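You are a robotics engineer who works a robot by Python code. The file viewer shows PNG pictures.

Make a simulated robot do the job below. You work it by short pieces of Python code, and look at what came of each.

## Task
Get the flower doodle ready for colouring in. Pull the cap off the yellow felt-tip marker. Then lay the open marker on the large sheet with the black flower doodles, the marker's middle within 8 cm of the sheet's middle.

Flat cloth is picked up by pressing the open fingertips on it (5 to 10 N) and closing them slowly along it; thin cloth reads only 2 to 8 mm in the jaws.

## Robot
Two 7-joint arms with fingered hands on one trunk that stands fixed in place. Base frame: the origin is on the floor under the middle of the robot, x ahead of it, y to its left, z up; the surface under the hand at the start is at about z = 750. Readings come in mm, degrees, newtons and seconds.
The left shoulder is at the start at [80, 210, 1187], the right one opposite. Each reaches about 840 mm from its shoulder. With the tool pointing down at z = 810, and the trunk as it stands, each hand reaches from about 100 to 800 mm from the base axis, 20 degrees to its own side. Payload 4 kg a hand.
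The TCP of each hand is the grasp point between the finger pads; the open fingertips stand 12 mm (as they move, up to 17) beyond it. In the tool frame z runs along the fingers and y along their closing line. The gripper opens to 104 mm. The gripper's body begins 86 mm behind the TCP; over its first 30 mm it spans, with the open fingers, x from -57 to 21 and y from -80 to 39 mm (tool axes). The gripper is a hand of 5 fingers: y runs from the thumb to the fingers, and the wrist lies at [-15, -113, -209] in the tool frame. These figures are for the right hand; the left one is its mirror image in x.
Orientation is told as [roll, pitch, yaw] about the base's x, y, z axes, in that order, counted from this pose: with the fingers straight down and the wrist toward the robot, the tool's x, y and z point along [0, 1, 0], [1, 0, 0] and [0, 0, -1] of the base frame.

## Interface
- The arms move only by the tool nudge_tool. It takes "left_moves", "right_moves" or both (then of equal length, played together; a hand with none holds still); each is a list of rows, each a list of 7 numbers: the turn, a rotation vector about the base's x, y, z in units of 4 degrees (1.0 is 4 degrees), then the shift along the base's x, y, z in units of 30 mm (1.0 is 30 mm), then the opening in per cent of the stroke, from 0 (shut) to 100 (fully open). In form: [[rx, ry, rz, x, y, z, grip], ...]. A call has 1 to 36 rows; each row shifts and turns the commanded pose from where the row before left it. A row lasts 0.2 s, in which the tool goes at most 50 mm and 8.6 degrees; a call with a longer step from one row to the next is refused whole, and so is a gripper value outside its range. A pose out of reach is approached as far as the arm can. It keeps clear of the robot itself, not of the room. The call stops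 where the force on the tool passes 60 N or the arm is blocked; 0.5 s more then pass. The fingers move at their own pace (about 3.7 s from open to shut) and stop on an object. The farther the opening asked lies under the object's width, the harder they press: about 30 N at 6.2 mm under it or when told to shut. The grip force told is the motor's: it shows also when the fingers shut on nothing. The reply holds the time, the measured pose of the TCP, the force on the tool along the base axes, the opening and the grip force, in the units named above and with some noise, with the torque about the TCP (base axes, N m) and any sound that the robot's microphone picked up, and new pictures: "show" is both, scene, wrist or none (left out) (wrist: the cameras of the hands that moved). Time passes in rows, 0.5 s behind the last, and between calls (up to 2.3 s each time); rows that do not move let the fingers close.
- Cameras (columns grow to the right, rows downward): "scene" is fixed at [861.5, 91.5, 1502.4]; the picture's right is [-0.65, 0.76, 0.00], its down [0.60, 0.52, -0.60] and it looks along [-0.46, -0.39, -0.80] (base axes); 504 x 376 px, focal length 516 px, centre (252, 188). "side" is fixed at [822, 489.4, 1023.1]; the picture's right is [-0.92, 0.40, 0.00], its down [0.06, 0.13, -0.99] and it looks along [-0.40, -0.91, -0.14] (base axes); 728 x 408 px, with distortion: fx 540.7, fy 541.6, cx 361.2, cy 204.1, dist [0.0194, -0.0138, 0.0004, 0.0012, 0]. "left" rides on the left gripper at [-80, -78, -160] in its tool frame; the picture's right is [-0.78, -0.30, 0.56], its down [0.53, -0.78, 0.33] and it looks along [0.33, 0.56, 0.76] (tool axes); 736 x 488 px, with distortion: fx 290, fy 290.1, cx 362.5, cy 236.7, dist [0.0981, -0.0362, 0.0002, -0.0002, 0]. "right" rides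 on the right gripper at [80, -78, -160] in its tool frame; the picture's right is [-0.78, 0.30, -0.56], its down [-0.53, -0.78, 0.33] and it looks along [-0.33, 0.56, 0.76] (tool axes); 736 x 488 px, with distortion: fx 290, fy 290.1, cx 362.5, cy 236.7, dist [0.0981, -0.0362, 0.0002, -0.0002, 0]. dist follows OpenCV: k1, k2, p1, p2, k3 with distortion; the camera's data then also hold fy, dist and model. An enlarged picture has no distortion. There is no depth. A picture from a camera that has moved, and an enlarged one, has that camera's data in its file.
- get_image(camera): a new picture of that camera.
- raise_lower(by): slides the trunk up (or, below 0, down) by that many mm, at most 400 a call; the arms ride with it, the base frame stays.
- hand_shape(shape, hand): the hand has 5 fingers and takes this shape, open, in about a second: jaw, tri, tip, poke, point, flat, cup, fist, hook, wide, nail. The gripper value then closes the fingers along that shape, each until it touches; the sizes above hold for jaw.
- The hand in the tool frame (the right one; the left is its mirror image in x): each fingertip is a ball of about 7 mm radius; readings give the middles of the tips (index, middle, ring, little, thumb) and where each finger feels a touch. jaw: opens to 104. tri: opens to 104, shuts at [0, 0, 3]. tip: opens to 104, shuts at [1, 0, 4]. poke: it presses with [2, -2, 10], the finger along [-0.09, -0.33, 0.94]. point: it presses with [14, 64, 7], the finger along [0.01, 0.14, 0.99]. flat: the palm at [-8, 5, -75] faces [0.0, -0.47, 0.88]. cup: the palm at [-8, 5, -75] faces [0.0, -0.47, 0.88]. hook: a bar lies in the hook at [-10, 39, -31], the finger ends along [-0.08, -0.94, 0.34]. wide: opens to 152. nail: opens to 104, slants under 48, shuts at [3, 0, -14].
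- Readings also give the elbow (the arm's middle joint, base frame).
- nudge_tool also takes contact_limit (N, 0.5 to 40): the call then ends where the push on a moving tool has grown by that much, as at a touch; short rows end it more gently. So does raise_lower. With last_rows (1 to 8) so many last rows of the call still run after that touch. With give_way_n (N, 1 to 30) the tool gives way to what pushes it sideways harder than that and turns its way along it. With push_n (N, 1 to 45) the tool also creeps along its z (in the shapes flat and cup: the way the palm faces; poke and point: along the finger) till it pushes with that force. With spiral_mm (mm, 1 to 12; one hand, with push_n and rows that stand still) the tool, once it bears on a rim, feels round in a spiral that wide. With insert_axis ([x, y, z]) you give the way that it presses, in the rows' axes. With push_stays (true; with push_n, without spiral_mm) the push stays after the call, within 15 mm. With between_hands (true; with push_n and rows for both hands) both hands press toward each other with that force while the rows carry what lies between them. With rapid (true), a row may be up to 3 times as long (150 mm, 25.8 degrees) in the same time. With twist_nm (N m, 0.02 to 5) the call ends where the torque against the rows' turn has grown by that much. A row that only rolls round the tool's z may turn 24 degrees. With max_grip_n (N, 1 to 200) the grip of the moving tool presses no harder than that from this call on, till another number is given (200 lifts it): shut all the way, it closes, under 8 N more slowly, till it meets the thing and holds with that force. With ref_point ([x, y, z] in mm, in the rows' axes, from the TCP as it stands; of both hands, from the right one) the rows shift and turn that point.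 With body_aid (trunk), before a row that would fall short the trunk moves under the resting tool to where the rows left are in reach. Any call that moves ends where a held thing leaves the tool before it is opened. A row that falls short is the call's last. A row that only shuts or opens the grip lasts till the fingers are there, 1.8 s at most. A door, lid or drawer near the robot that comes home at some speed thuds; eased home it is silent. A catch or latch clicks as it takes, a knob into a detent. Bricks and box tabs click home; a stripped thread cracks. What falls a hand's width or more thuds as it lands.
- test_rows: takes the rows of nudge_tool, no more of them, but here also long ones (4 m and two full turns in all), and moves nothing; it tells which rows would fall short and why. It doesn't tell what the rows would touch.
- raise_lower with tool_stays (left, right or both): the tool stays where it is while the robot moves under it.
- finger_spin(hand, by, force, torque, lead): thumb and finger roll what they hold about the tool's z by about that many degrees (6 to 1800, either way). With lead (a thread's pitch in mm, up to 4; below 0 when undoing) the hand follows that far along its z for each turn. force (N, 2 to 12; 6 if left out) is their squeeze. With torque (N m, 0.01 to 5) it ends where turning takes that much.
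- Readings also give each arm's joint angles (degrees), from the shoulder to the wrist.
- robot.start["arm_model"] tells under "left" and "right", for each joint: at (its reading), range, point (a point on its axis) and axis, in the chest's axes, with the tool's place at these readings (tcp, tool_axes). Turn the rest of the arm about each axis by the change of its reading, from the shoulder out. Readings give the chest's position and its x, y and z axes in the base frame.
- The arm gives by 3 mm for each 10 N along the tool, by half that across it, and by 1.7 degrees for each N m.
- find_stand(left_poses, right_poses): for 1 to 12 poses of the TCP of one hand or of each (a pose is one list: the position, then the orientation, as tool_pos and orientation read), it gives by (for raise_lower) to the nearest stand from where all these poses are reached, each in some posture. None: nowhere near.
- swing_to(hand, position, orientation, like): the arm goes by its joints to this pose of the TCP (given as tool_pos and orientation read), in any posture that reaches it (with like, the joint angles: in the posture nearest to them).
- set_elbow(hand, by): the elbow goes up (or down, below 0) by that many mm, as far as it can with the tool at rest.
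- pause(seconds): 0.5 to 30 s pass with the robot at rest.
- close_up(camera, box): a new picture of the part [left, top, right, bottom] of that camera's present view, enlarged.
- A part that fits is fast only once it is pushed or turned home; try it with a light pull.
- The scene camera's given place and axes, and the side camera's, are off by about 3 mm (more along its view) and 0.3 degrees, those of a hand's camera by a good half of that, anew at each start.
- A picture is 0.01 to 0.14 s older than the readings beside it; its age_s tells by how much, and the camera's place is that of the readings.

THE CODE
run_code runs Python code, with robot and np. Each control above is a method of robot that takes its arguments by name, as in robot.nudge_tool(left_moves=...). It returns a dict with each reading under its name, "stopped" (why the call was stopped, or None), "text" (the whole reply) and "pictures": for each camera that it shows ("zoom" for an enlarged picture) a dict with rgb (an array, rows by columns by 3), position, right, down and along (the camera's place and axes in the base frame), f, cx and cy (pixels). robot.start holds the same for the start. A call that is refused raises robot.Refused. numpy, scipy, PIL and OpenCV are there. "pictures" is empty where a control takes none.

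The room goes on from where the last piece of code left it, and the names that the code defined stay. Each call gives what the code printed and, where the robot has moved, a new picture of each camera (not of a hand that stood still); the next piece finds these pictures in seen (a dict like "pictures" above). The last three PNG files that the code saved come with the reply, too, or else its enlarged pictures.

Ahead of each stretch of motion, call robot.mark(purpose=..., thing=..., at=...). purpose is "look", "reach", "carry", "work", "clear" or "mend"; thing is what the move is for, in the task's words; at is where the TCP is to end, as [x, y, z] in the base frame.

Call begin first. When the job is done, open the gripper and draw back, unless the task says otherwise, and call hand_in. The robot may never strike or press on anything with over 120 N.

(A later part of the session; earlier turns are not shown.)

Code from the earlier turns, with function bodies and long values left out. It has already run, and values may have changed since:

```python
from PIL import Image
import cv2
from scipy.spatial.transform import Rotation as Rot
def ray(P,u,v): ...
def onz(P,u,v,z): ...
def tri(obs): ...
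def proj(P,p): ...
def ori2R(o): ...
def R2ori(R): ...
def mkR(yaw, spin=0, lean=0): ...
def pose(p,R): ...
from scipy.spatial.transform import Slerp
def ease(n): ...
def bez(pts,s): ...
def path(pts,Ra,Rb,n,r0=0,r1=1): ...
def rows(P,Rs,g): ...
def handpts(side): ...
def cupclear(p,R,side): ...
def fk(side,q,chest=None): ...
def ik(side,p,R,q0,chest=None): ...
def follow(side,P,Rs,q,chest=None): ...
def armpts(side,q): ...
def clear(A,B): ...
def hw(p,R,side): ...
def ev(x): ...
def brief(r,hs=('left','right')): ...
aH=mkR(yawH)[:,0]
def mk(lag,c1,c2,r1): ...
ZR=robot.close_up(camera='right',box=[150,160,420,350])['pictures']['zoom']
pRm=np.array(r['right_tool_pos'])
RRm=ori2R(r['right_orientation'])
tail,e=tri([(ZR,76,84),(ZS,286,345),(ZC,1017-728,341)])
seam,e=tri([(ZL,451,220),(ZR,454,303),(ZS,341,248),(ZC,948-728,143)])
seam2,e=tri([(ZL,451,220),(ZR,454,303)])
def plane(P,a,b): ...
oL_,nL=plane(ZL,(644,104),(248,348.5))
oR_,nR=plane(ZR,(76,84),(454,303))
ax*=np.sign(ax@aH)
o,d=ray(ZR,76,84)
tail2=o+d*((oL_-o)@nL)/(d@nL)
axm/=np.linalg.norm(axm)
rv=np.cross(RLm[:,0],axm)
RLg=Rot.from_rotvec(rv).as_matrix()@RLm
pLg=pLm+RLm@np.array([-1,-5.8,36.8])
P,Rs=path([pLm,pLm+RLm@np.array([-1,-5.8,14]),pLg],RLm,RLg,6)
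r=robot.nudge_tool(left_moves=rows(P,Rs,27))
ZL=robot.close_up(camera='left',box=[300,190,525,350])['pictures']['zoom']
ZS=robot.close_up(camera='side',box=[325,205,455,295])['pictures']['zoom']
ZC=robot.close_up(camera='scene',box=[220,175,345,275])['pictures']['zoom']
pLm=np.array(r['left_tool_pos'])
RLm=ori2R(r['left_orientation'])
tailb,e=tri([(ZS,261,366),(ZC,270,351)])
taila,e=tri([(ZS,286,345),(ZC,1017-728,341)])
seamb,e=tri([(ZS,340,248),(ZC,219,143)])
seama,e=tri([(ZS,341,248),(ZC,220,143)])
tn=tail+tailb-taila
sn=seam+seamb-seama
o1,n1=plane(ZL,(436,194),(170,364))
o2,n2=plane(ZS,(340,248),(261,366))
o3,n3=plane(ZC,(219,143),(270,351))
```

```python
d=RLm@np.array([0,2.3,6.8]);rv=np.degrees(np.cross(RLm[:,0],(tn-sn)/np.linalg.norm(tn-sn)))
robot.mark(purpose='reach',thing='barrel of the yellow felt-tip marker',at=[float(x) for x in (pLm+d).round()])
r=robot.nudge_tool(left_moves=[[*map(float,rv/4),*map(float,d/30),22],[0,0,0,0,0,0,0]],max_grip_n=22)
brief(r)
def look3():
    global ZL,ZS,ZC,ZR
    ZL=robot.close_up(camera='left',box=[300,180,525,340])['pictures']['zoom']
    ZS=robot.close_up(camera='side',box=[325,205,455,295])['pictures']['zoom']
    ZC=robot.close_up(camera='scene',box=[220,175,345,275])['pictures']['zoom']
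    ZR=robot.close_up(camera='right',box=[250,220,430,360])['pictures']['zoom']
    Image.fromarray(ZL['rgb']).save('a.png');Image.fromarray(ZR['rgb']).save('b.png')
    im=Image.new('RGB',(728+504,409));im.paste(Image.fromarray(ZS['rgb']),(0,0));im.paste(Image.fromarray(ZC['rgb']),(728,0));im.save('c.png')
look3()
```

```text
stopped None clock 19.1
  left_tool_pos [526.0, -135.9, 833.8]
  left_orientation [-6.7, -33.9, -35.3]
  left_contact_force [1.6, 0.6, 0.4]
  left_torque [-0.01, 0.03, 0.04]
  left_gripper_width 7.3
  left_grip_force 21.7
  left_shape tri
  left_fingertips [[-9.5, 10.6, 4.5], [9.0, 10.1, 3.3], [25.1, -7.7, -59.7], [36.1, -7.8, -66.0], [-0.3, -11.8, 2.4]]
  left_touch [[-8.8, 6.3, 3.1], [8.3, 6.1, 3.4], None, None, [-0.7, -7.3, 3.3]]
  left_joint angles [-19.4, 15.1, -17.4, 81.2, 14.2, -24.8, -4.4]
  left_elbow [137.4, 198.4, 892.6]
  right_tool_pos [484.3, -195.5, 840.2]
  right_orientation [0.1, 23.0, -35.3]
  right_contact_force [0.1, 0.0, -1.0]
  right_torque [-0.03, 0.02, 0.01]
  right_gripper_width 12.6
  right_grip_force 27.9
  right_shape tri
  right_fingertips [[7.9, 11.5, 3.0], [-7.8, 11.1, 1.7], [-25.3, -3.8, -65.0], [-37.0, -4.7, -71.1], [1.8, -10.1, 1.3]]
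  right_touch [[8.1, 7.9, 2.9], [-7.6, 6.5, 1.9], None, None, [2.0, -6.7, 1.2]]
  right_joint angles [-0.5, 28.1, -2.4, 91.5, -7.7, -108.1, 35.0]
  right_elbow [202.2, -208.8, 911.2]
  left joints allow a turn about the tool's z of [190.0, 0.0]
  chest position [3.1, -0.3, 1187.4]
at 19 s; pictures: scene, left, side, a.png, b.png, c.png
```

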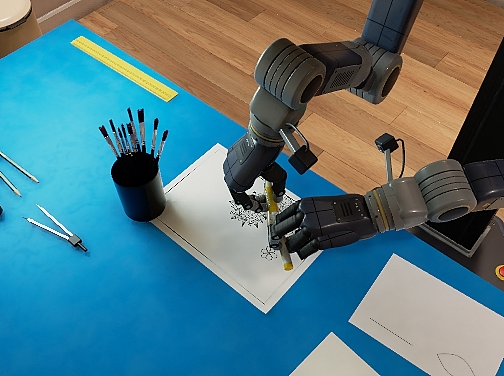

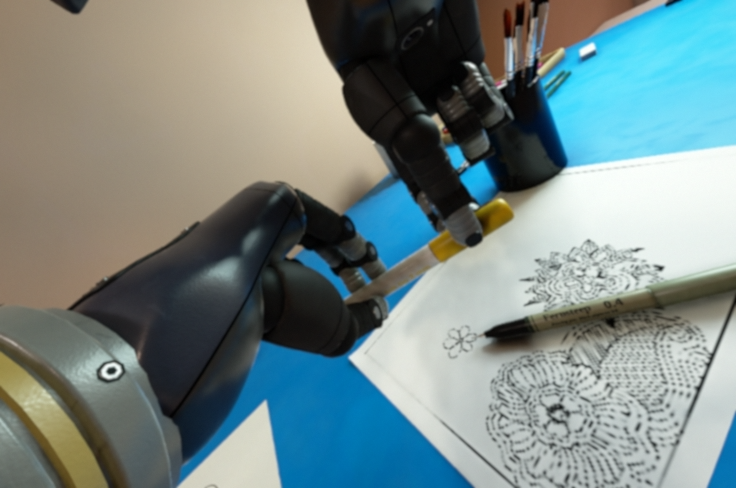

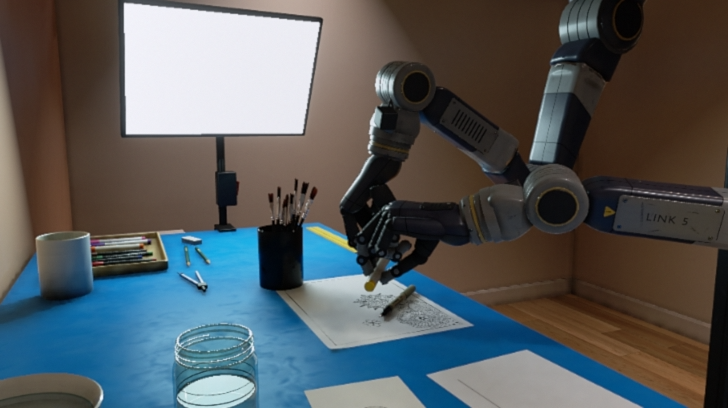

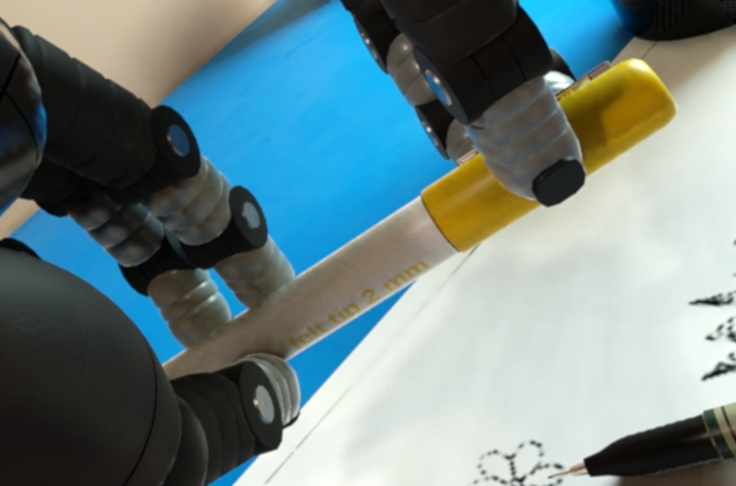

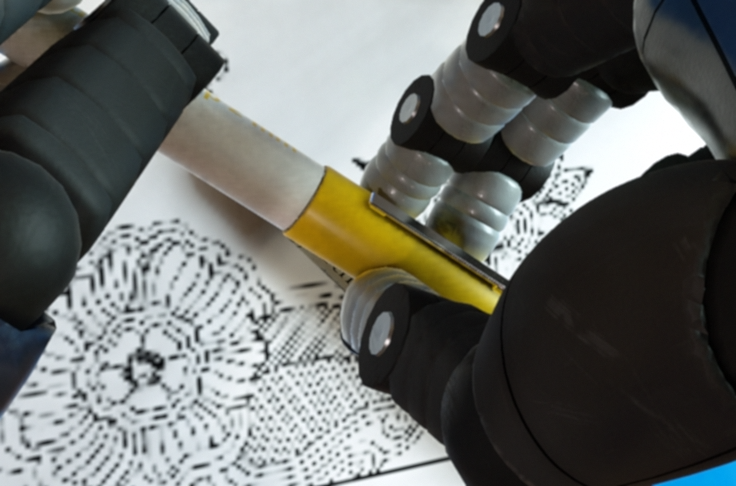

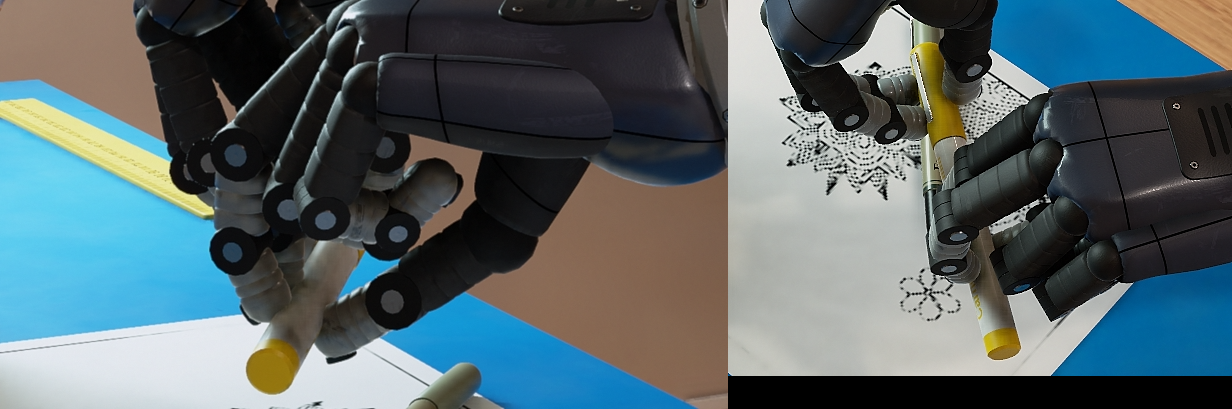

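```python
tailc,e=tri([(ZS,269,370),(ZC,1003-728,351)]);seamc,e2=tri([(ZS,340,248),(ZC,219,143)])
tn=tail+tailc-taila;axp=(tn-sn)/np.linalg.norm(tn-sn)
pLm=np.array(r['left_tool_pos']);RLm=ori2R(r['left_orientation'])
print(axp,RLm[:,0],RLm.T@(tn-pLm),RLm.T@(sn-pLm))
robot.mark(purpose='work',thing='cap of the yellow felt-tip marker',at=[float(x) for x in (pRm-48*axp).round()])
r=robot.nudge_tool(right_moves=[[0,0,0,*map(float,-axp*s/30),0] for s in (1.5,2,2,2,2.5,3)])
brief(r)
look3()
```

```text
[ 0.61  0.79 -0.1 ] [ 0.63  0.77 -0.1 ] [43.92 -2.78  2.01] [-50.65  -0.26   2.87]
stopped None clock 20.8
  left_tool_pos [526.0, -136.1, 833.6]
  left_orientation [-6.7, -33.9, -35.2]
  left_contact_force [-0.1, -1.4, 0.6]
  left_torque [-0.03, -0.01, 0.04]
  left_gripper_width 7.4
  left_grip_force 21.9
  left_shape tri
  left_fingertips [[-10.4, 9.9, 4.4], [9.0, 10.1, 3.3], [25.7, -5.1, -65.0], [36.9, -6.1, -71.3], [-1.3, -12.2, 2.6]]
  left_touch [[-10.2, 5.6, 4.5], [9.0, 6.7, 4.5], None, None, [-1.1, -6.6, 2.4]]
  left_joint angles [-19.5, 15.1, -17.3, 81.2, 14.1, -24.8, -4.2]
  left_elbow [137.4, 198.4, 892.6]
  right_tool_pos [476.2, -206.6, 842.0]
  right_orientation [0.2, 23.0, -35.2]
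  right_contact_force [-0.8, 0.6, 0.2]
  right_torque [0.0, 0.01, -0.01]
  right_gripper_width 12.6
  right_grip_force 28.0
  right_shape tri
  right_fingertips [[7.9, 11.5, 3.0], [-7.8, 11.1, 1.7], [-25.3, -3.8, -65.0], [-37.0, -4.7, -71.1], [1.8, -10.1, 1.3]]
  right_touch [[8.3, 8.4, 3.4], [-8.1, 7.0, 2.1], None, None, [1.7, -6.6, 0.5]]
  right_joint angles [0.7, 27.1, -2.0, 93.5, -7.6, -108.8, 33.3]
  right_elbow [197.0, -209.8, 907.6]
  right joints allow a turn about the tool's z of [20.0, -160.0]
  chest position [3.1, -0.3, 1187.4]
  heard pop
at 21 s; pictures: scene, right, side, a.png, b.png, c.png
```

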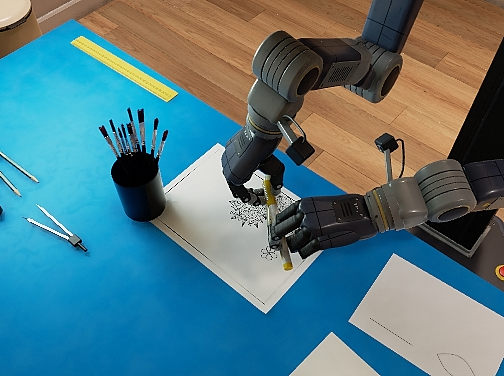

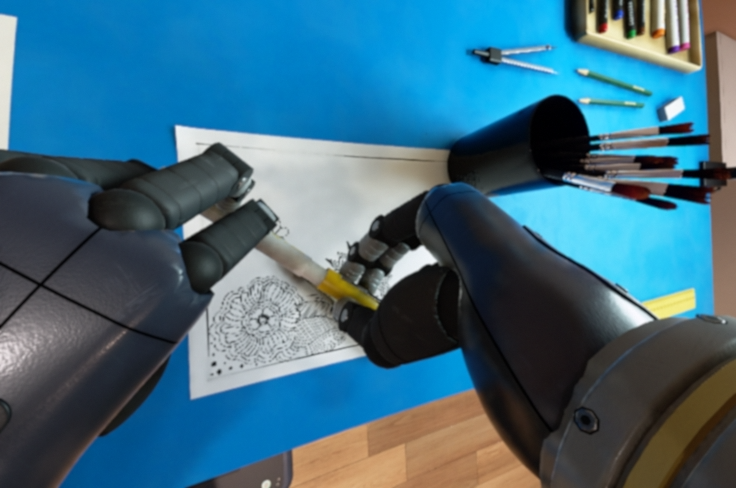

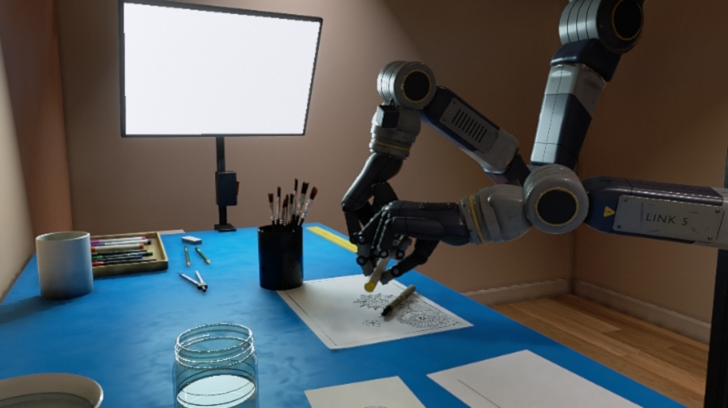

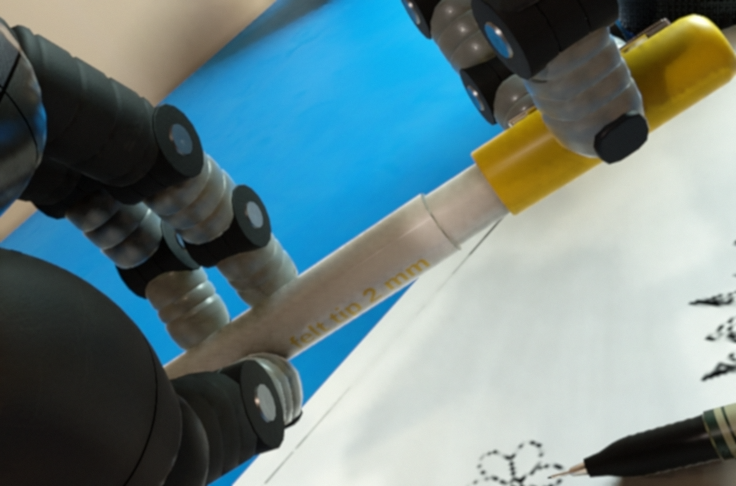

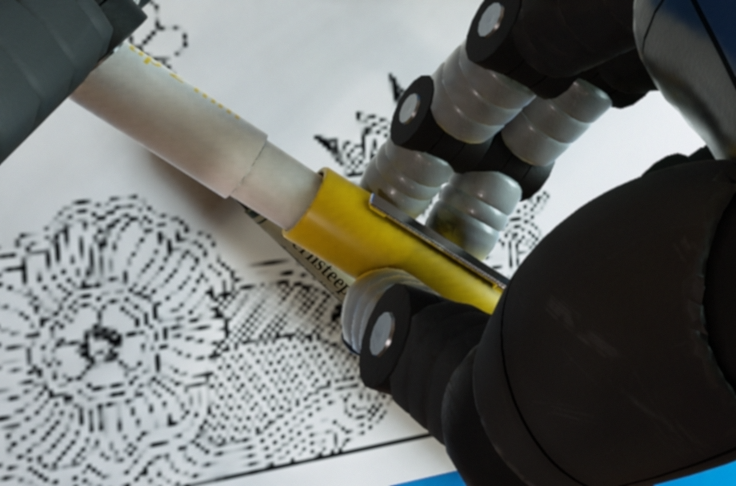

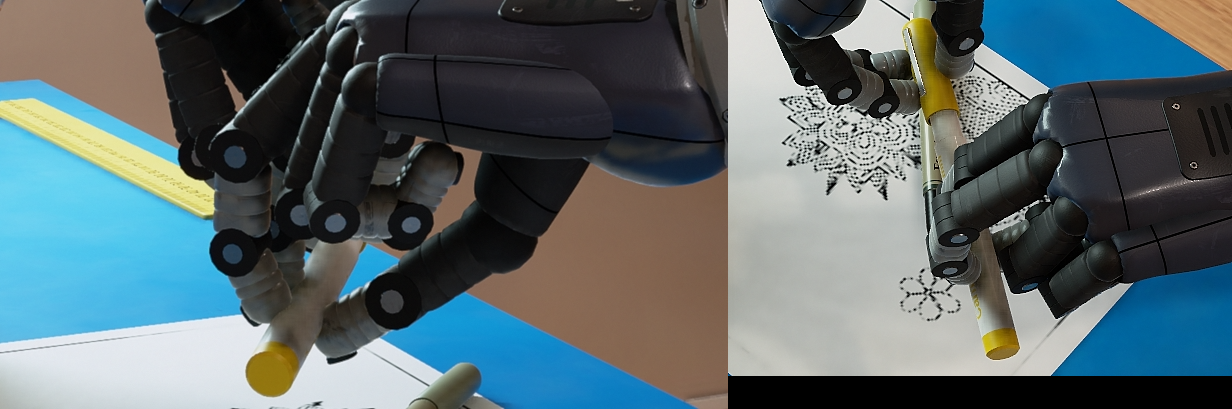

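```python
pRm=np.array(r['right_tool_pos']);RRm=ori2R(r['right_orientation'])
pLm=np.array(r['left_tool_pos']);RLm=ori2R(r['left_orientation'])
p1=pRm-40*axp
pCap=np.array([425,-460,768.]);RCap=mkR(-22,0,3)
pMk=np.array([531,-247,770.]);RMk=mkR(-42,0,0)
Pa=np.array([pRm-axp*s for s in (0,5,13,25,40)])
s=np.r_[0,np.cumsum([15,19,23,25,25,25,25,24,22,18,13,8,4])];s=s/s[-1]
Pb=bez([p1,p1-40*axp,[415,-430,850],pCap],s);Rb=Slerp([0,1],Rot.from_matrix([RRm,RCap]))(s).as_matrix()
PR=np.r_[Pa,Pb[1:]];RsR=np.r_[[RRm]*5,Rb[1:]]
Pl,Rl=path([pLm,pLm+[0,-40,0],pMk+[0,8,50],pMk],RLm,RMk,13,0,0.9)
lag=6
PL=np.r_[[pLm]*lag,Pl];RsL=np.r_[[RLm]*lag,Rl]
k=len(PL)-len(PR);PR=np.r_[PR,[PR[-1]]*k];RsR=np.r_[RsR,[RsR[-1]]*k]
oR=follow('right',PR,RsR,r['right_joint angles']);oL=follow('left',PL,RsL,r['left_joint angles'])
cl=[clear(armpts('right',a[0]),armpts('left',b[0]))[0] for a,b in zip(oR,oL)];print(cl)
cc=[round(min(cupclear(a,b,'right'),cupclear(c,d,'left'))) for a,b,c,d in zip(PR,RsR,PL,RsL)];print(cc)
print(oR[-1],oL[-1],fk('right',oR[-1][0])[2][3],fk('left',oL[-1][0])[2][3])
rwR=rows(PR,RsR,0);rwL=rows(PL,RsL,0)
t=robot.test_rows(right_moves=rwR+[[0,0,0,0,0,-.3,0]],left_moves=rwL+[[0,0,0,0,0,-.35,0]])['text'];print(t[:22])
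assert min(cl)>=18 and min(cc)>=15 and t.startswith('every row')
robot.mark(purpose='carry',thing='open yellow felt-tip marker (left hand) and its cap (right hand)',at=[531,-247,761])
r=robot.nudge_tool(right_moves=rwR,left_moves=rwL)
brief(r)
ZL=robot.close_up(camera='left',box=[300,180,525,340])['pictures']['zoom']
ZS=robot.close_up(camera='side',box=[280,235,430,335])['pictures']['zoom']
ZR=robot.close_up(camera='right',box=[250,220,430,360])['pictures']['zoom']
```

```text
[40, 45, 52, 63, 72, 76, 83, 94, 105, 101, 97, 96, 95, 92, 87, 80, 72, 64, 62, 61]
[68, 67, 65, 62, 61, 60, 56, 50, 41, 32, 29, 33, 43, 53, 59, 62, 58, 51, 49, 48]
(array([ 32.21,  11.66,  14.99,  91.62,  15.34, -70.5 , -25.72]), np.float64(1.389202176139173e-12)) (array([-39.58,  53.78, -17.07,  30.59,   8.64, -46.62,   8.54]), np.float64(0.0003654971655111896)) [ 116.62 -228.09  889.88] [260.26  67.26 994.88]
every row is in reach

stopped None clock 25.0
  left_tool_pos [530.8, -247.4, 769.0]
  left_orientation [0.3, -0.2, -42.0]
  left_contact_force [-0.2, -0.1, -0.2]
  left_torque [-0.02, -0.02, 0.02]
  left_gripper_width 7.1
  left_grip_force 22.4
  left_shape tri
  left_fingertips [[-11.0, 8.8, 4.6], [6.7, 10.1, 2.8], [25.7, -5.1, -65.0], [36.9, -6.1, -71.3], [-0.4, -12.9, 3.2]]
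  left_touch [[-11.3, 4.5, 3.2], [7.4, 6.9, 2.7], None, None, [-0.2, -8.5, 2.7]]
  left_joint angles [-39.5, 52.6, -17.3, 32.9, 7.9, -47.4, 9.2]
  left_elbow [260.9, 69.2, 990.1]
  right_tool_pos [425.6, -458.8, 766.1]
  right_orientation [2.7, 0.2, -22.1]
  right_contact_force [0.4, -0.1, -0.1]
  right_torque [-0.03, 0.0, -0.01]
  right_gripper_width 12.5
  right_grip_force 28.2
  right_shape tri
  right_fingertips [[7.9, 11.5, 3.0], [-10.9, 11.2, 1.6], [-25.3, -3.8, -65.0], [-37.0, -4.7, -71.1], [-0.4, -11.0, 1.0]]
  right_touch [[8.1, 8.0, 3.0], [-9.2, 7.3, 1.4], None, None, [0.4, -6.8, 1.6]]
  right_joint angles [31.9, 11.2, 15.1, 92.4, 15.1, -70.8, -25.5]
  right_elbow [112.9, -225.8, 887.4]
  left joints allow a turn about the tool's z of [40.0, -40.0]
  right joints allow a turn about the tool's z of [190.0, -160.0]
  chest position [3.0, -1.7, 1186.7]
at 25 s; pictures: scene, right, left, side, 065_zoom.png, 066_zoom.png, 067_zoom.png
```

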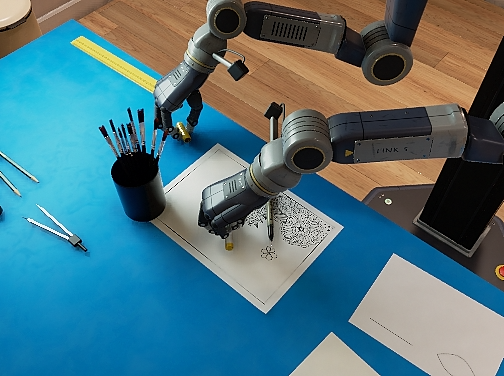

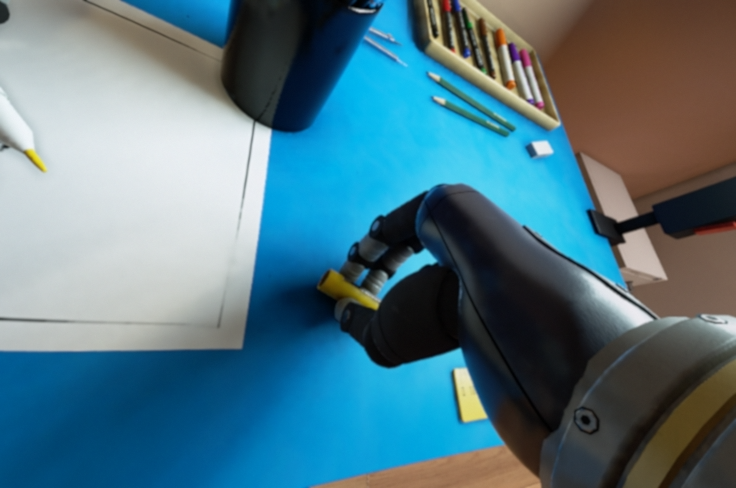

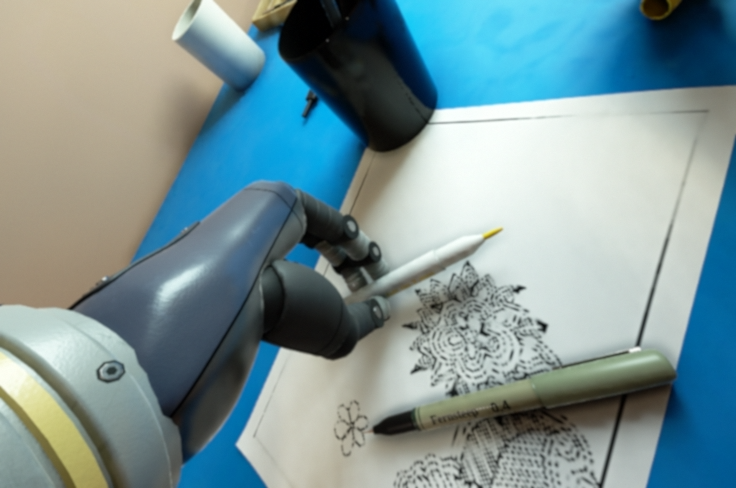

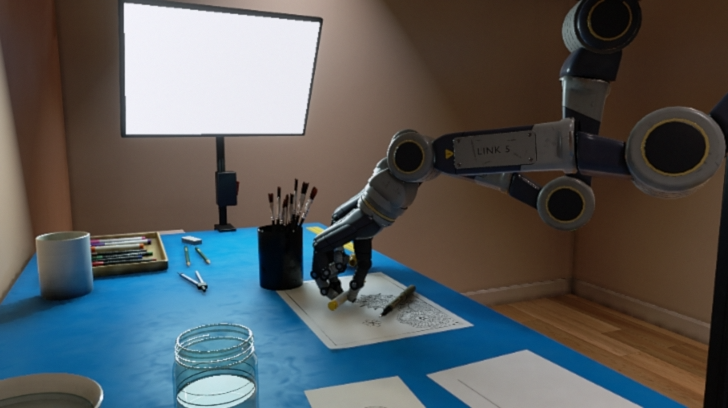

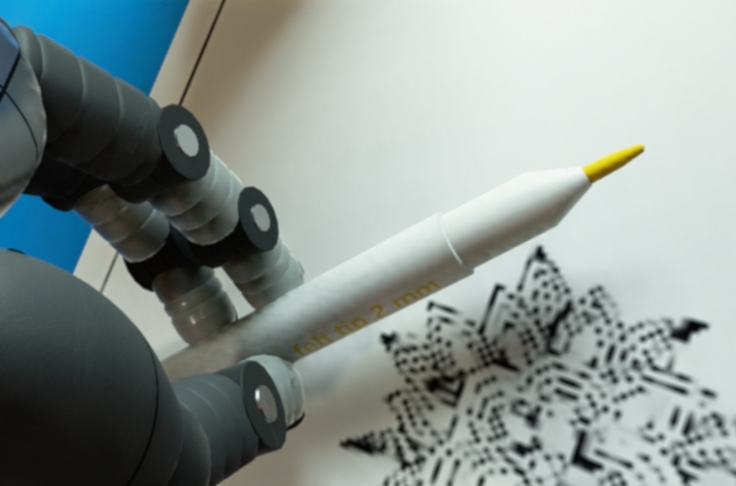

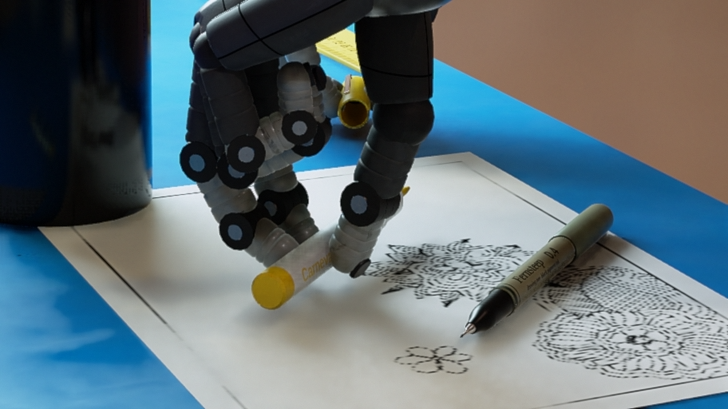

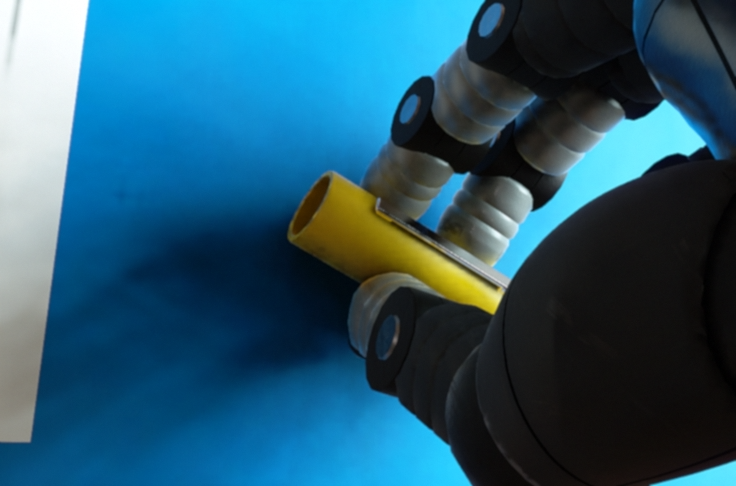

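```python
pLm=np.array(r['left_tool_pos']);RLm=ori2R(r['left_orientation'])
nib,e=tri([(ZL,644,148),(ZS,408,188),(seen['right'],46,171)]);print(nib,e)
ZC=robot.close_up(camera='scene',box=[190,200,290,275])['pictures']['zoom']
tl,e=tri([(ZS,269,291),(seen['scene'],229.5,248.5)]);print(tl,e)
print(RLm.T@(nib-pLm),RLm.T@(tl-pLm),RLm.T@(tl+tail-taila-pLm))
o1,n1=plane(ZL,(644,148),(290,325))
print('plane dist',n1@(tl-o1),n1@(tl+tail-taila-o1),n1@(pLm+RLm@[0,-1.3,3]-o1),RLm.T@n1)
```

```text
[ 465.6  -306.36  767.13] [1.24 0.81 1.03]
[ 557.69 -219.36  763.21] [0.55 0.55]
[-87.45  -9.     1.38] [38.8   1.21  5.99] [42.93  0.07  3.33]
plane dist -1.8369431450789617 -2.0967729443879484 -0.31973411878594304 [-0.07  0.92 -0.4 ]
at 25 s; pictures: 069_zoom.png
```

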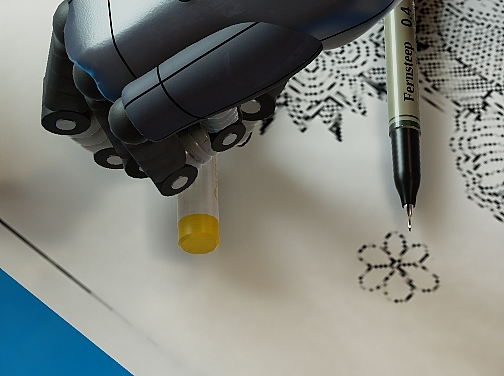

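```python
robot.mark(purpose='carry',thing='open yellow felt-tip marker (left hand) and its cap (right hand)',at=[531,-247,761])
dz=lambda L,g=0:[[0,0,0,0,0,float(-s/30),g] for s in L]
r=robot.nudge_tool(left_moves=dz([3,2.5,1.4,0.8,0.7,0.7,0.7]),right_moves=dz([1.5,1.2,0.9,0.7,0.7,0.7,0.7]),contact_limit=2.0)
brief(r)
ZS=robot.close_up(camera='side',box=[290,240,410,320])['pictures']['zoom']
ZL=robot.close_up(camera='left',box=[300,180,525,340])['pictures']['zoom']
ZR=robot.close_up(camera='right',box=[250,220,430,360])['pictures']['zoom']
```

```text
stopped stopped in row 6 (left hand): the force on the tool changed by as much as was asked; the commanded pose now lies on the row's line, as far along as the tool got clock 26.6
  left_tool_pos [530.9, -247.5, 763.2]
  left_orientation [0.3, -0.2, -42.0]
  left_contact_force [0.1, -0.2, 0.5]
  left_torque [-0.01, -0.03, 0.0]
  left_gripper_width 5.4
  left_grip_force 21.8
  left_shape tri
  left_fingertips [[-10.4, 9.4, 4.2], [7.7, 10.5, 2.6], [25.7, -5.1, -65.0], [36.9, -6.1, -71.3], [-0.5, -12.7, 3.1]]
  left_touch [[-9.8, 4.9, 3.5], [8.9, 5.9, 4.6], None, None, [0.3, -7.5, 3.4]]
  left_joint angles [-39.7, 52.7, -17.2, 31.3, 7.9, -45.9, 9.2]
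  left_elbow [261.4, 68.3, 989.4]
  right_tool_pos [425.4, -459.0, 763.6]
  right_orientation [2.7, 0.2, -22.1]
  right_contact_force [0.7, 0.3, 0.3]
  right_torque [0.0, -0.02, 0.02]
  right_gripper_width 13.1
  right_grip_force 28.2
  right_shape tri
  right_fingertips [[4.7, 11.6, 2.9], [-9.3, 11.0, 1.6], [-25.3, -3.8, -65.0], [-37.0, -4.7, -71.1], [-0.4, -11.0, 1.0]]
  right_touch [[4.2, 8.5, 3.3], [-7.8, 7.9, 2.1], None, None, [-1.4, -7.0, 0.9]]
  right_joint angles [32.0, 11.0, 15.2, 92.0, 15.3, -70.2, -25.8]
  right_elbow [114.1, -225.1, 890.1]
  left joints allow a turn about the tool's z of [30.0, -40.0]
  right joints allow a turn about the tool's z of [190.0, -160.0]
  chest position [2.8, -1.5, 1186.7]
  stopped in row 6 (left hand) the force on the tool changed by as much as was asked; the commanded pose now lies on the row's line, as far along as the tool got
at 27 s; pictures: scene, right, left, side, 071_zoom.png, 072_zoom.png, 073_zoom.png
```

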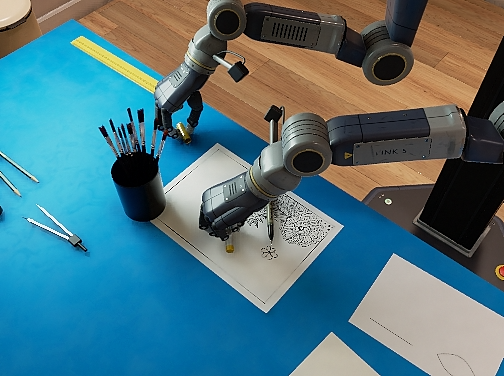

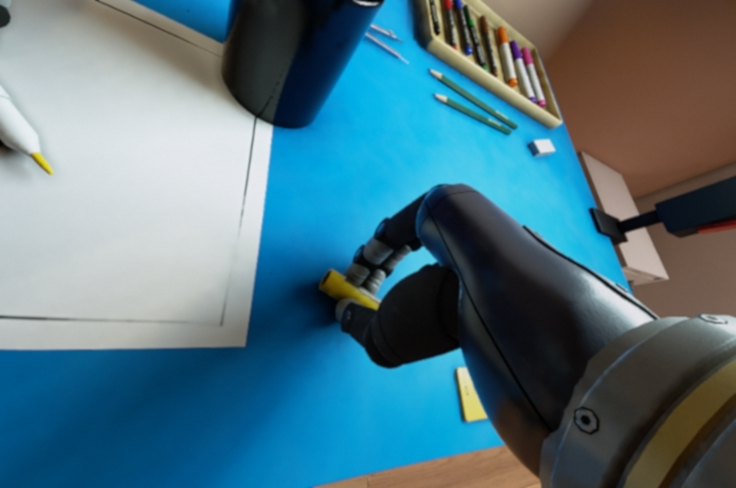

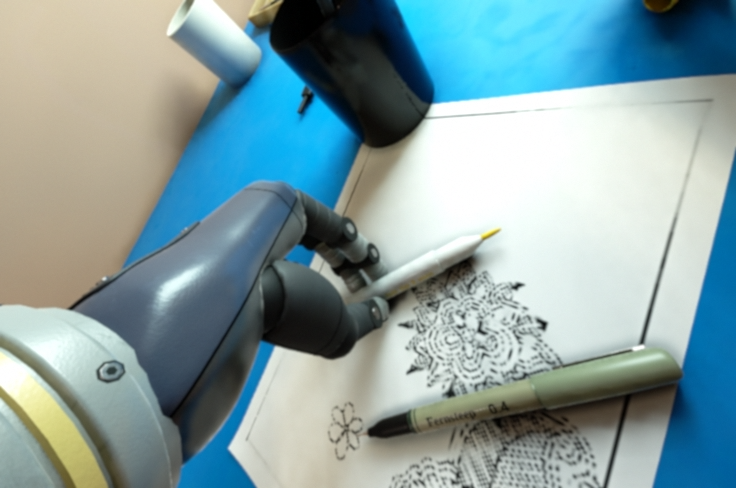

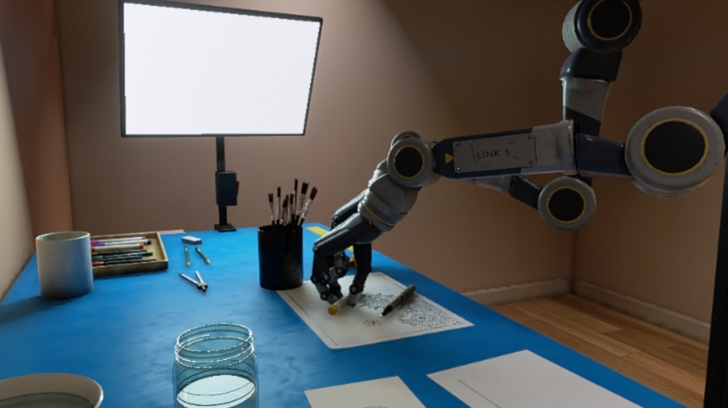

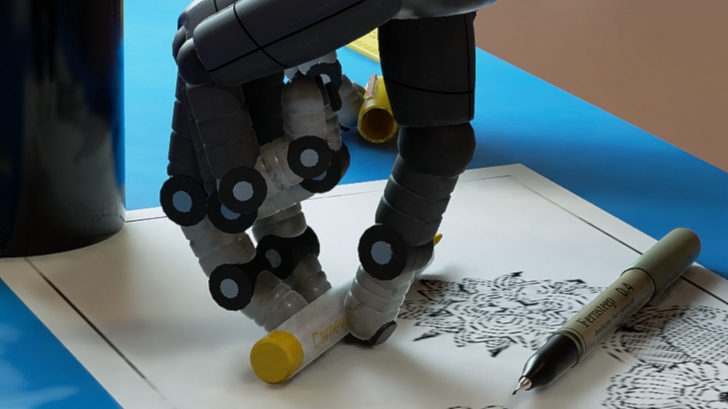

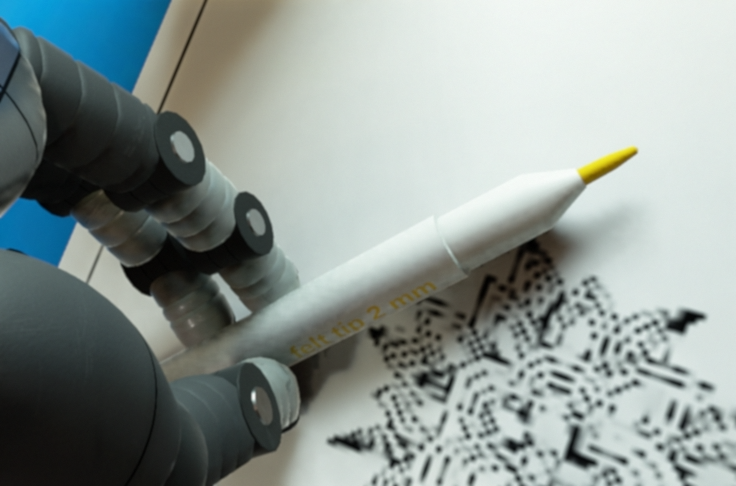

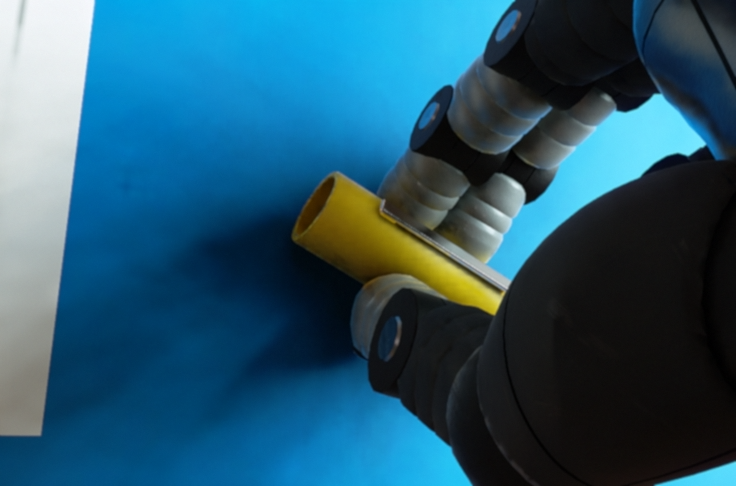

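```python
r=robot.nudge_tool(left_moves=dz([0.4,0.3]),right_moves=dz([1.0,0.8]))
print(r['left_tool_pos'],r['left_contact_force'],r['right_tool_pos'],r['right_contact_force'],r['stopped'])
robot.mark(purpose='clear',thing='open yellow felt-tip marker and its cap',at=[531,-247,763])
r=robot.nudge_tool(left_moves=dz([0],17)+dz([-0.5],28)+dz([-0.5],28),right_moves=dz([0],19)+dz([-0.5],30)+dz([-0.5],30))
brief(r)
ZS=robot.close_up(camera='side',box=[290,240,410,320])['pictures']['zoom']
ZL=robot.close_up(camera='left',box=[300,180,525,340])['pictures']['zoom']
ZR=robot.close_up(camera='right',box=[250,220,430,360])['pictures']['zoom']
```

```text
[531.2, -247.7, 763.1] [-0.6, 1.1, 2.4] [425.7, -459.4, 762.2] [0.5, -0.4, -0.3] None
stopped None clock 29.2
  left_tool_pos [532.9, -247.4, 760.8]
  left_orientation [0.3, -0.2, -42.0]
  left_contact_force [0.2, -0.9, -0.9]
  left_torque [0.02, 0.01, 0.0]
  left_gripper_width 24.8
  left_grip_force 0.0
  left_shape tri
  left_fingertips [[-8.7, 17.2, 3.4], [9.0, 18.6, 3.0], [25.0, -7.2, -57.0], [36.3, -8.2, -63.0], [-0.8, -15.4, 1.4]]
  left_joint angles [-39.8, 52.9, -17.2, 30.8, 8.0, -45.7, 9.1]
  left_elbow [260.4, 72.2, 991.1]
  right_tool_pos [425.8, -459.5, 762.2]
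  right_orientation [2.7, 0.2, -22.1]
  right_contact_force [-0.9, 0.2, -0.9]
  right_torque [-0.01, 0.02, 0.0]
  right_gripper_width 31.5
  right_grip_force 0.1
  right_shape tri
  right_fingertips [[9.0, 21.9, 3.9], [-8.3, 22.8, 4.3], [-25.0, -7.0, -55.6], [-36.0, -7.1, -62.8], [-0.4, -23.3, 3.0]]
  right_joint angles [32.0, 11.0, 15.2, 91.8, 15.3, -70.0, -25.9]
  right_elbow [114.1, -225.1, 890.1]
  left joints allow a turn about the tool's z of [30.0, -40.0]
  right joints allow a turn about the tool's z of [190.0, -160.0]
  chest position [2.9, -1.5, 1186.7]
at 30 s; pictures: scene, right, left, side, 077_zoom.png, 078_zoom.png, 079_zoom.png
```

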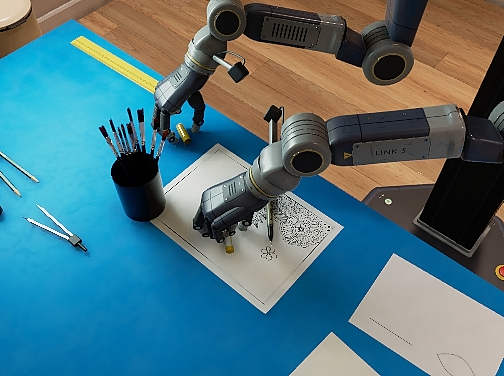

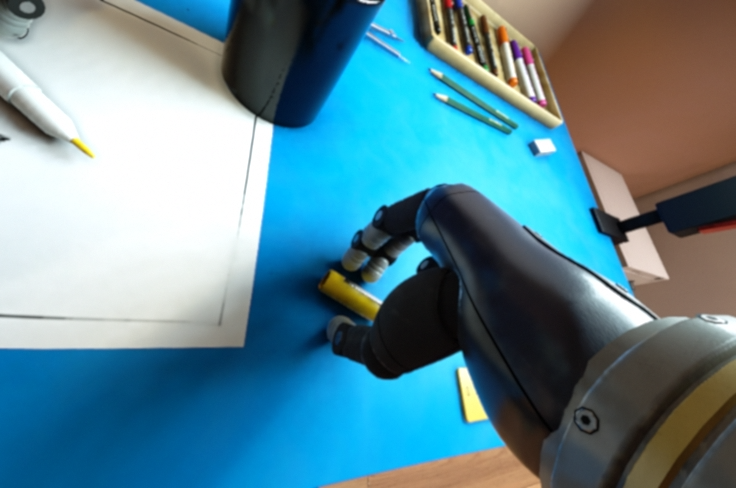

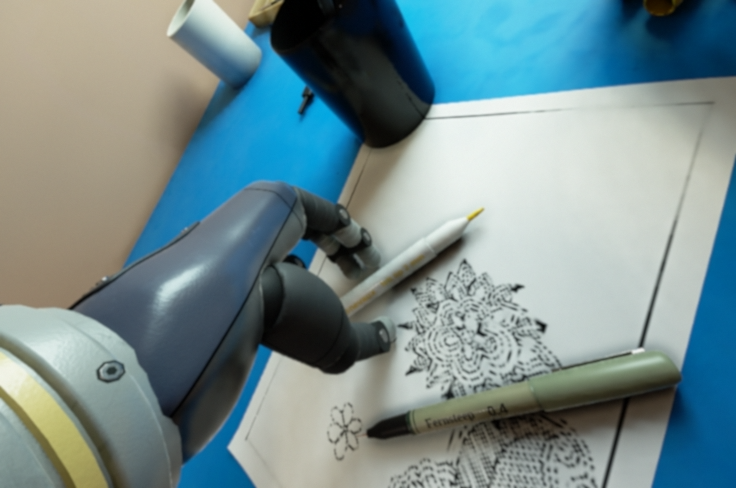

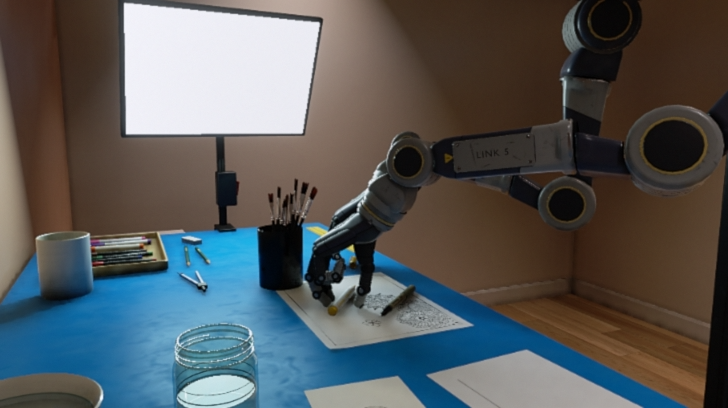

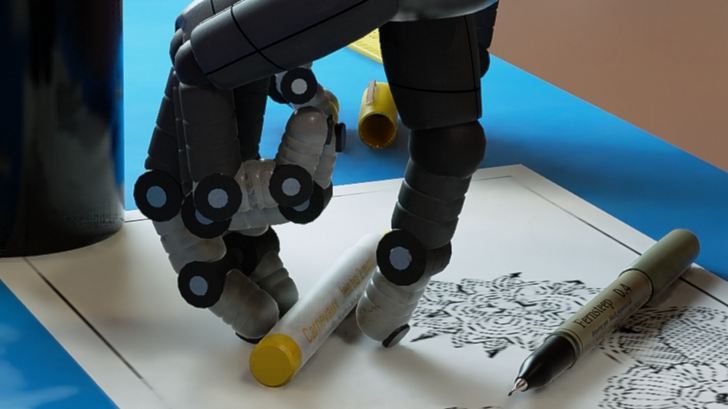

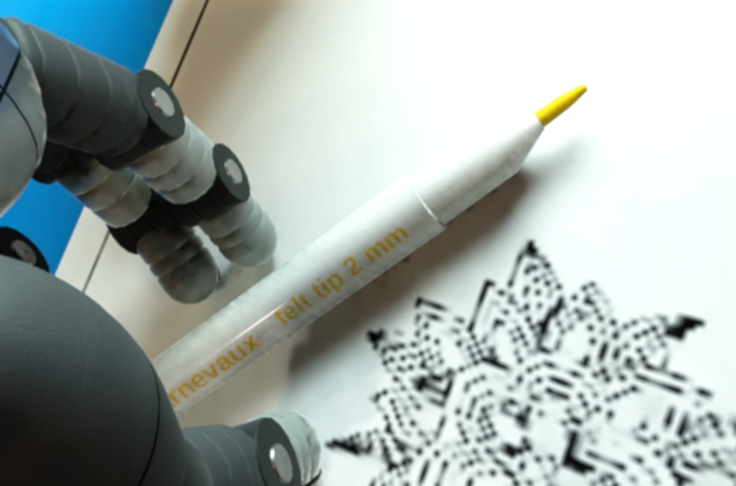

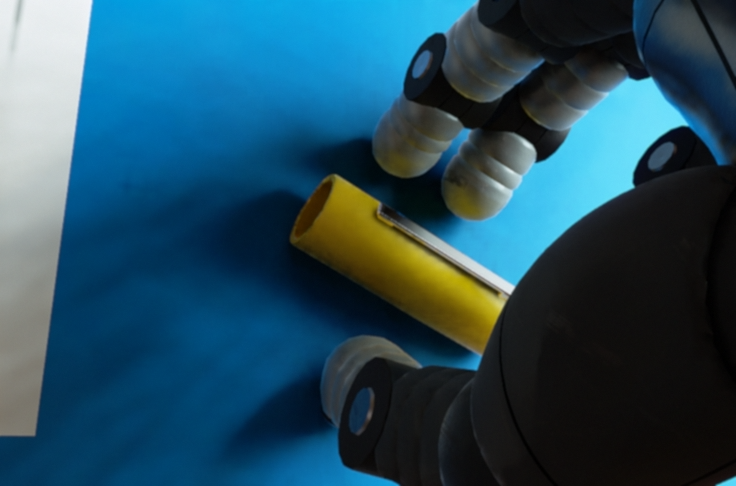

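```python
def nibpx(P):
    h=cv2.cvtColor(P['rgb'],cv2.COLOR_RGB2HSV);m=((h[...,0]>18)&(h[...,0]<35)&(h[...,1]>190)&(h[...,2]>110)).astype(np.uint8)
    n,l,s,c=cv2.connectedComponentsWithStats(m);i=1+s[1:,4].argmax();return c[i],s[i,4]
print(nibpx(ZL))
for i in range(3):
    z=robot.close_up(camera='left',box=[300,180,525,340]);print(nibpx(z['pictures']['zoom']))
```

```text
(array([558.8 , 105.27]), np.int32(521))
(array([553.06, 101.71]), np.int32(530))
(array([553.07, 101.69]), np.int32(527))
(array([553.12, 101.65]), np.int32(524))
at 30 s; pictures: 081_zoom.png, 082_zoom.png, 083_zoom.png
```

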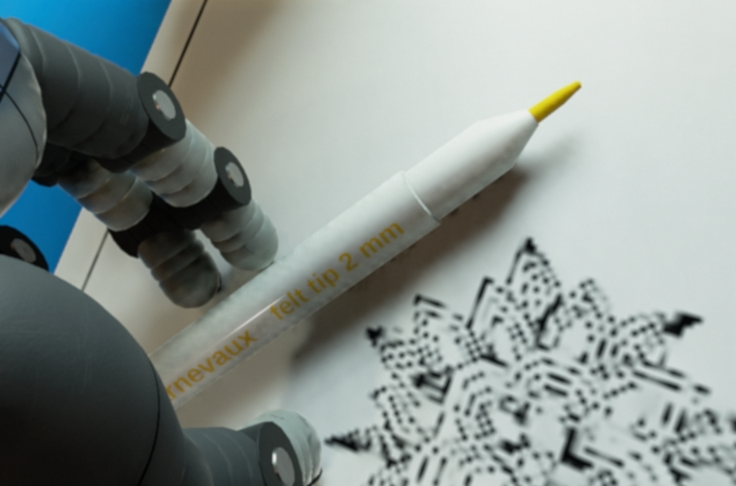

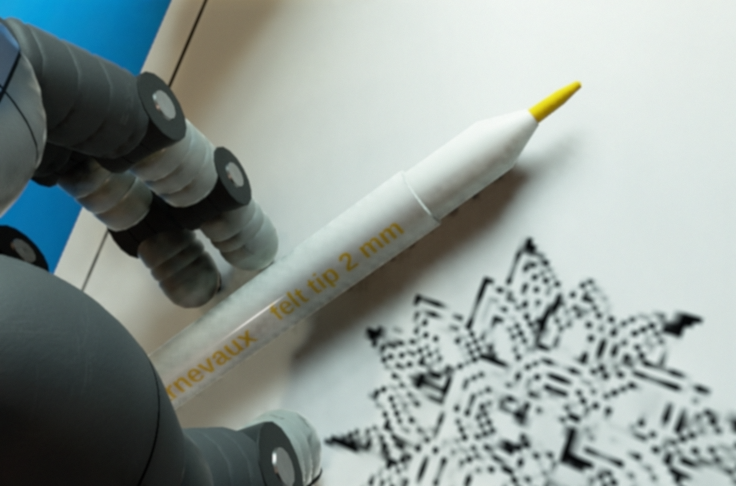

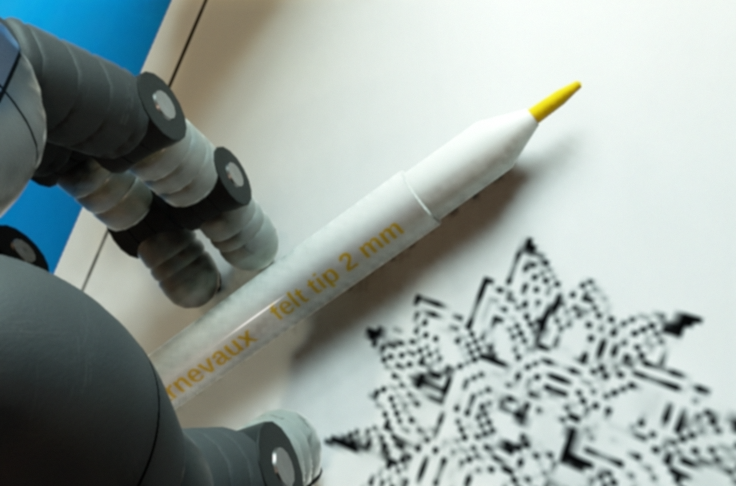

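```python
pLm=np.array(r['left_tool_pos']);RLm=ori2R(r['left_orientation'])
pRm=np.array(r['right_tool_pos']);RRm=ori2R(r['right_orientation'])
h=RLm[:,1]
l1=pLm+2*h+[0,0,1.5];l2=pLm+3*h+[0,0,7];r1=pRm+[0,0,2];r2=pRm+[0,0,8]
pLe=np.array([495,-110,900.]);pRe=np.array([380,-440,890.])
s=np.r_[0,np.cumsum([8,13,18,21,22,22,22,20,16,11,5])];s=s/s[-1]
PL=np.r_[[pLm,l1],bez([l2,l2+[0,0,75],pLe+[10,-55,-15],pLe],s)];PR=np.r_[[pRm,r1],bez([r2,r2+[0,0,65],pRe],s)]
RsL=np.r_[[RLm]*2,Slerp([0,1],Rot.from_matrix([RLm,mkR(-28)]))(np.clip((s-.15)/.85,0,1)).as_matrix()];RsR=np.array([RRm]*len(PR))
oR=follow('right',PR,RsR,r['right_joint angles']);oL=follow('left',PL,RsL,r['left_joint angles'])
cl=[clear(armpts('right',a[0]),armpts('left',b[0]))[0] for a,b in zip(oR,oL)]
cc=[round(min(cupclear(a,b,'right'),cupclear(c,d,'left'))) for a,b,c,d in zip(PR,RsR,PL,RsL)];print(min(cl),min(cc))
g=[33]*4+[100]*(len(PL)-5)
rwR=rows(PR,RsR,g);rwL=rows(PL,RsL,g)
t=robot.test_rows(right_moves=rwR,left_moves=rwL)['text']
assert min(cl)>=18 and min(cc)>=15 and t.startswith('every row')
robot.mark(purpose='clear',thing='open yellow felt-tip marker and its cap',at=[495,-110,900])
r=robot.nudge_tool(right_moves=rwR,left_moves=rwL)
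brief(r)
```

```text
58 45
stopped None clock 33.2
  left_tool_pos [493.1, -109.5, 903.4]
  left_orientation [-0.1, 0.2, -28.3]
  left_contact_force [0.6, 1.0, -0.9]
  left_torque [-0.01, 0.01, -0.01]
  left_gripper_width 101.6
  left_grip_force 0.0
  left_shape tri
  left_fingertips [[-8.7, 59.7, 2.4], [7.9, 59.9, 4.0], [25.1, -6.4, -56.3], [35.4, -7.8, -61.5], [-0.2, -59.3, 1.6]]
  left_joint angles [-27.8, 37.5, -15.2, 85.8, 0.5, -86.2, 14.9]
  left_elbow [230.8, 137.5, 935.3]
  right_tool_pos [379.5, -440.6, 891.5]
  right_orientation [2.7, 0.2, -22.1]
  right_contact_force [-0.3, -0.3, 0.3]
  right_torque [0.01, -0.04, -0.02]
  right_gripper_width 97.5
  right_grip_force 0.0
  right_shape tri
  right_fingertips [[9.7, 58.0, 2.5], [-9.0, 59.5, 4.0], [-24.5, -7.4, -54.7], [-36.5, -7.7, -62.6], [-0.2, -58.9, 2.4]]
  right_joint angles [34.5, 16.3, 16.5, 114.4, 14.9, -97.9, -22.4]
  right_elbow [135.0, -242.9, 895.4]
  left joints allow a turn about the tool's z of [120.0, -120.0]
  right joints allow a turn about the tool's z of [220.0, -200.0]
  chest position [1.8, -0.5, 1186.4]
at 33 s; pictures: scene, right, left, side
```

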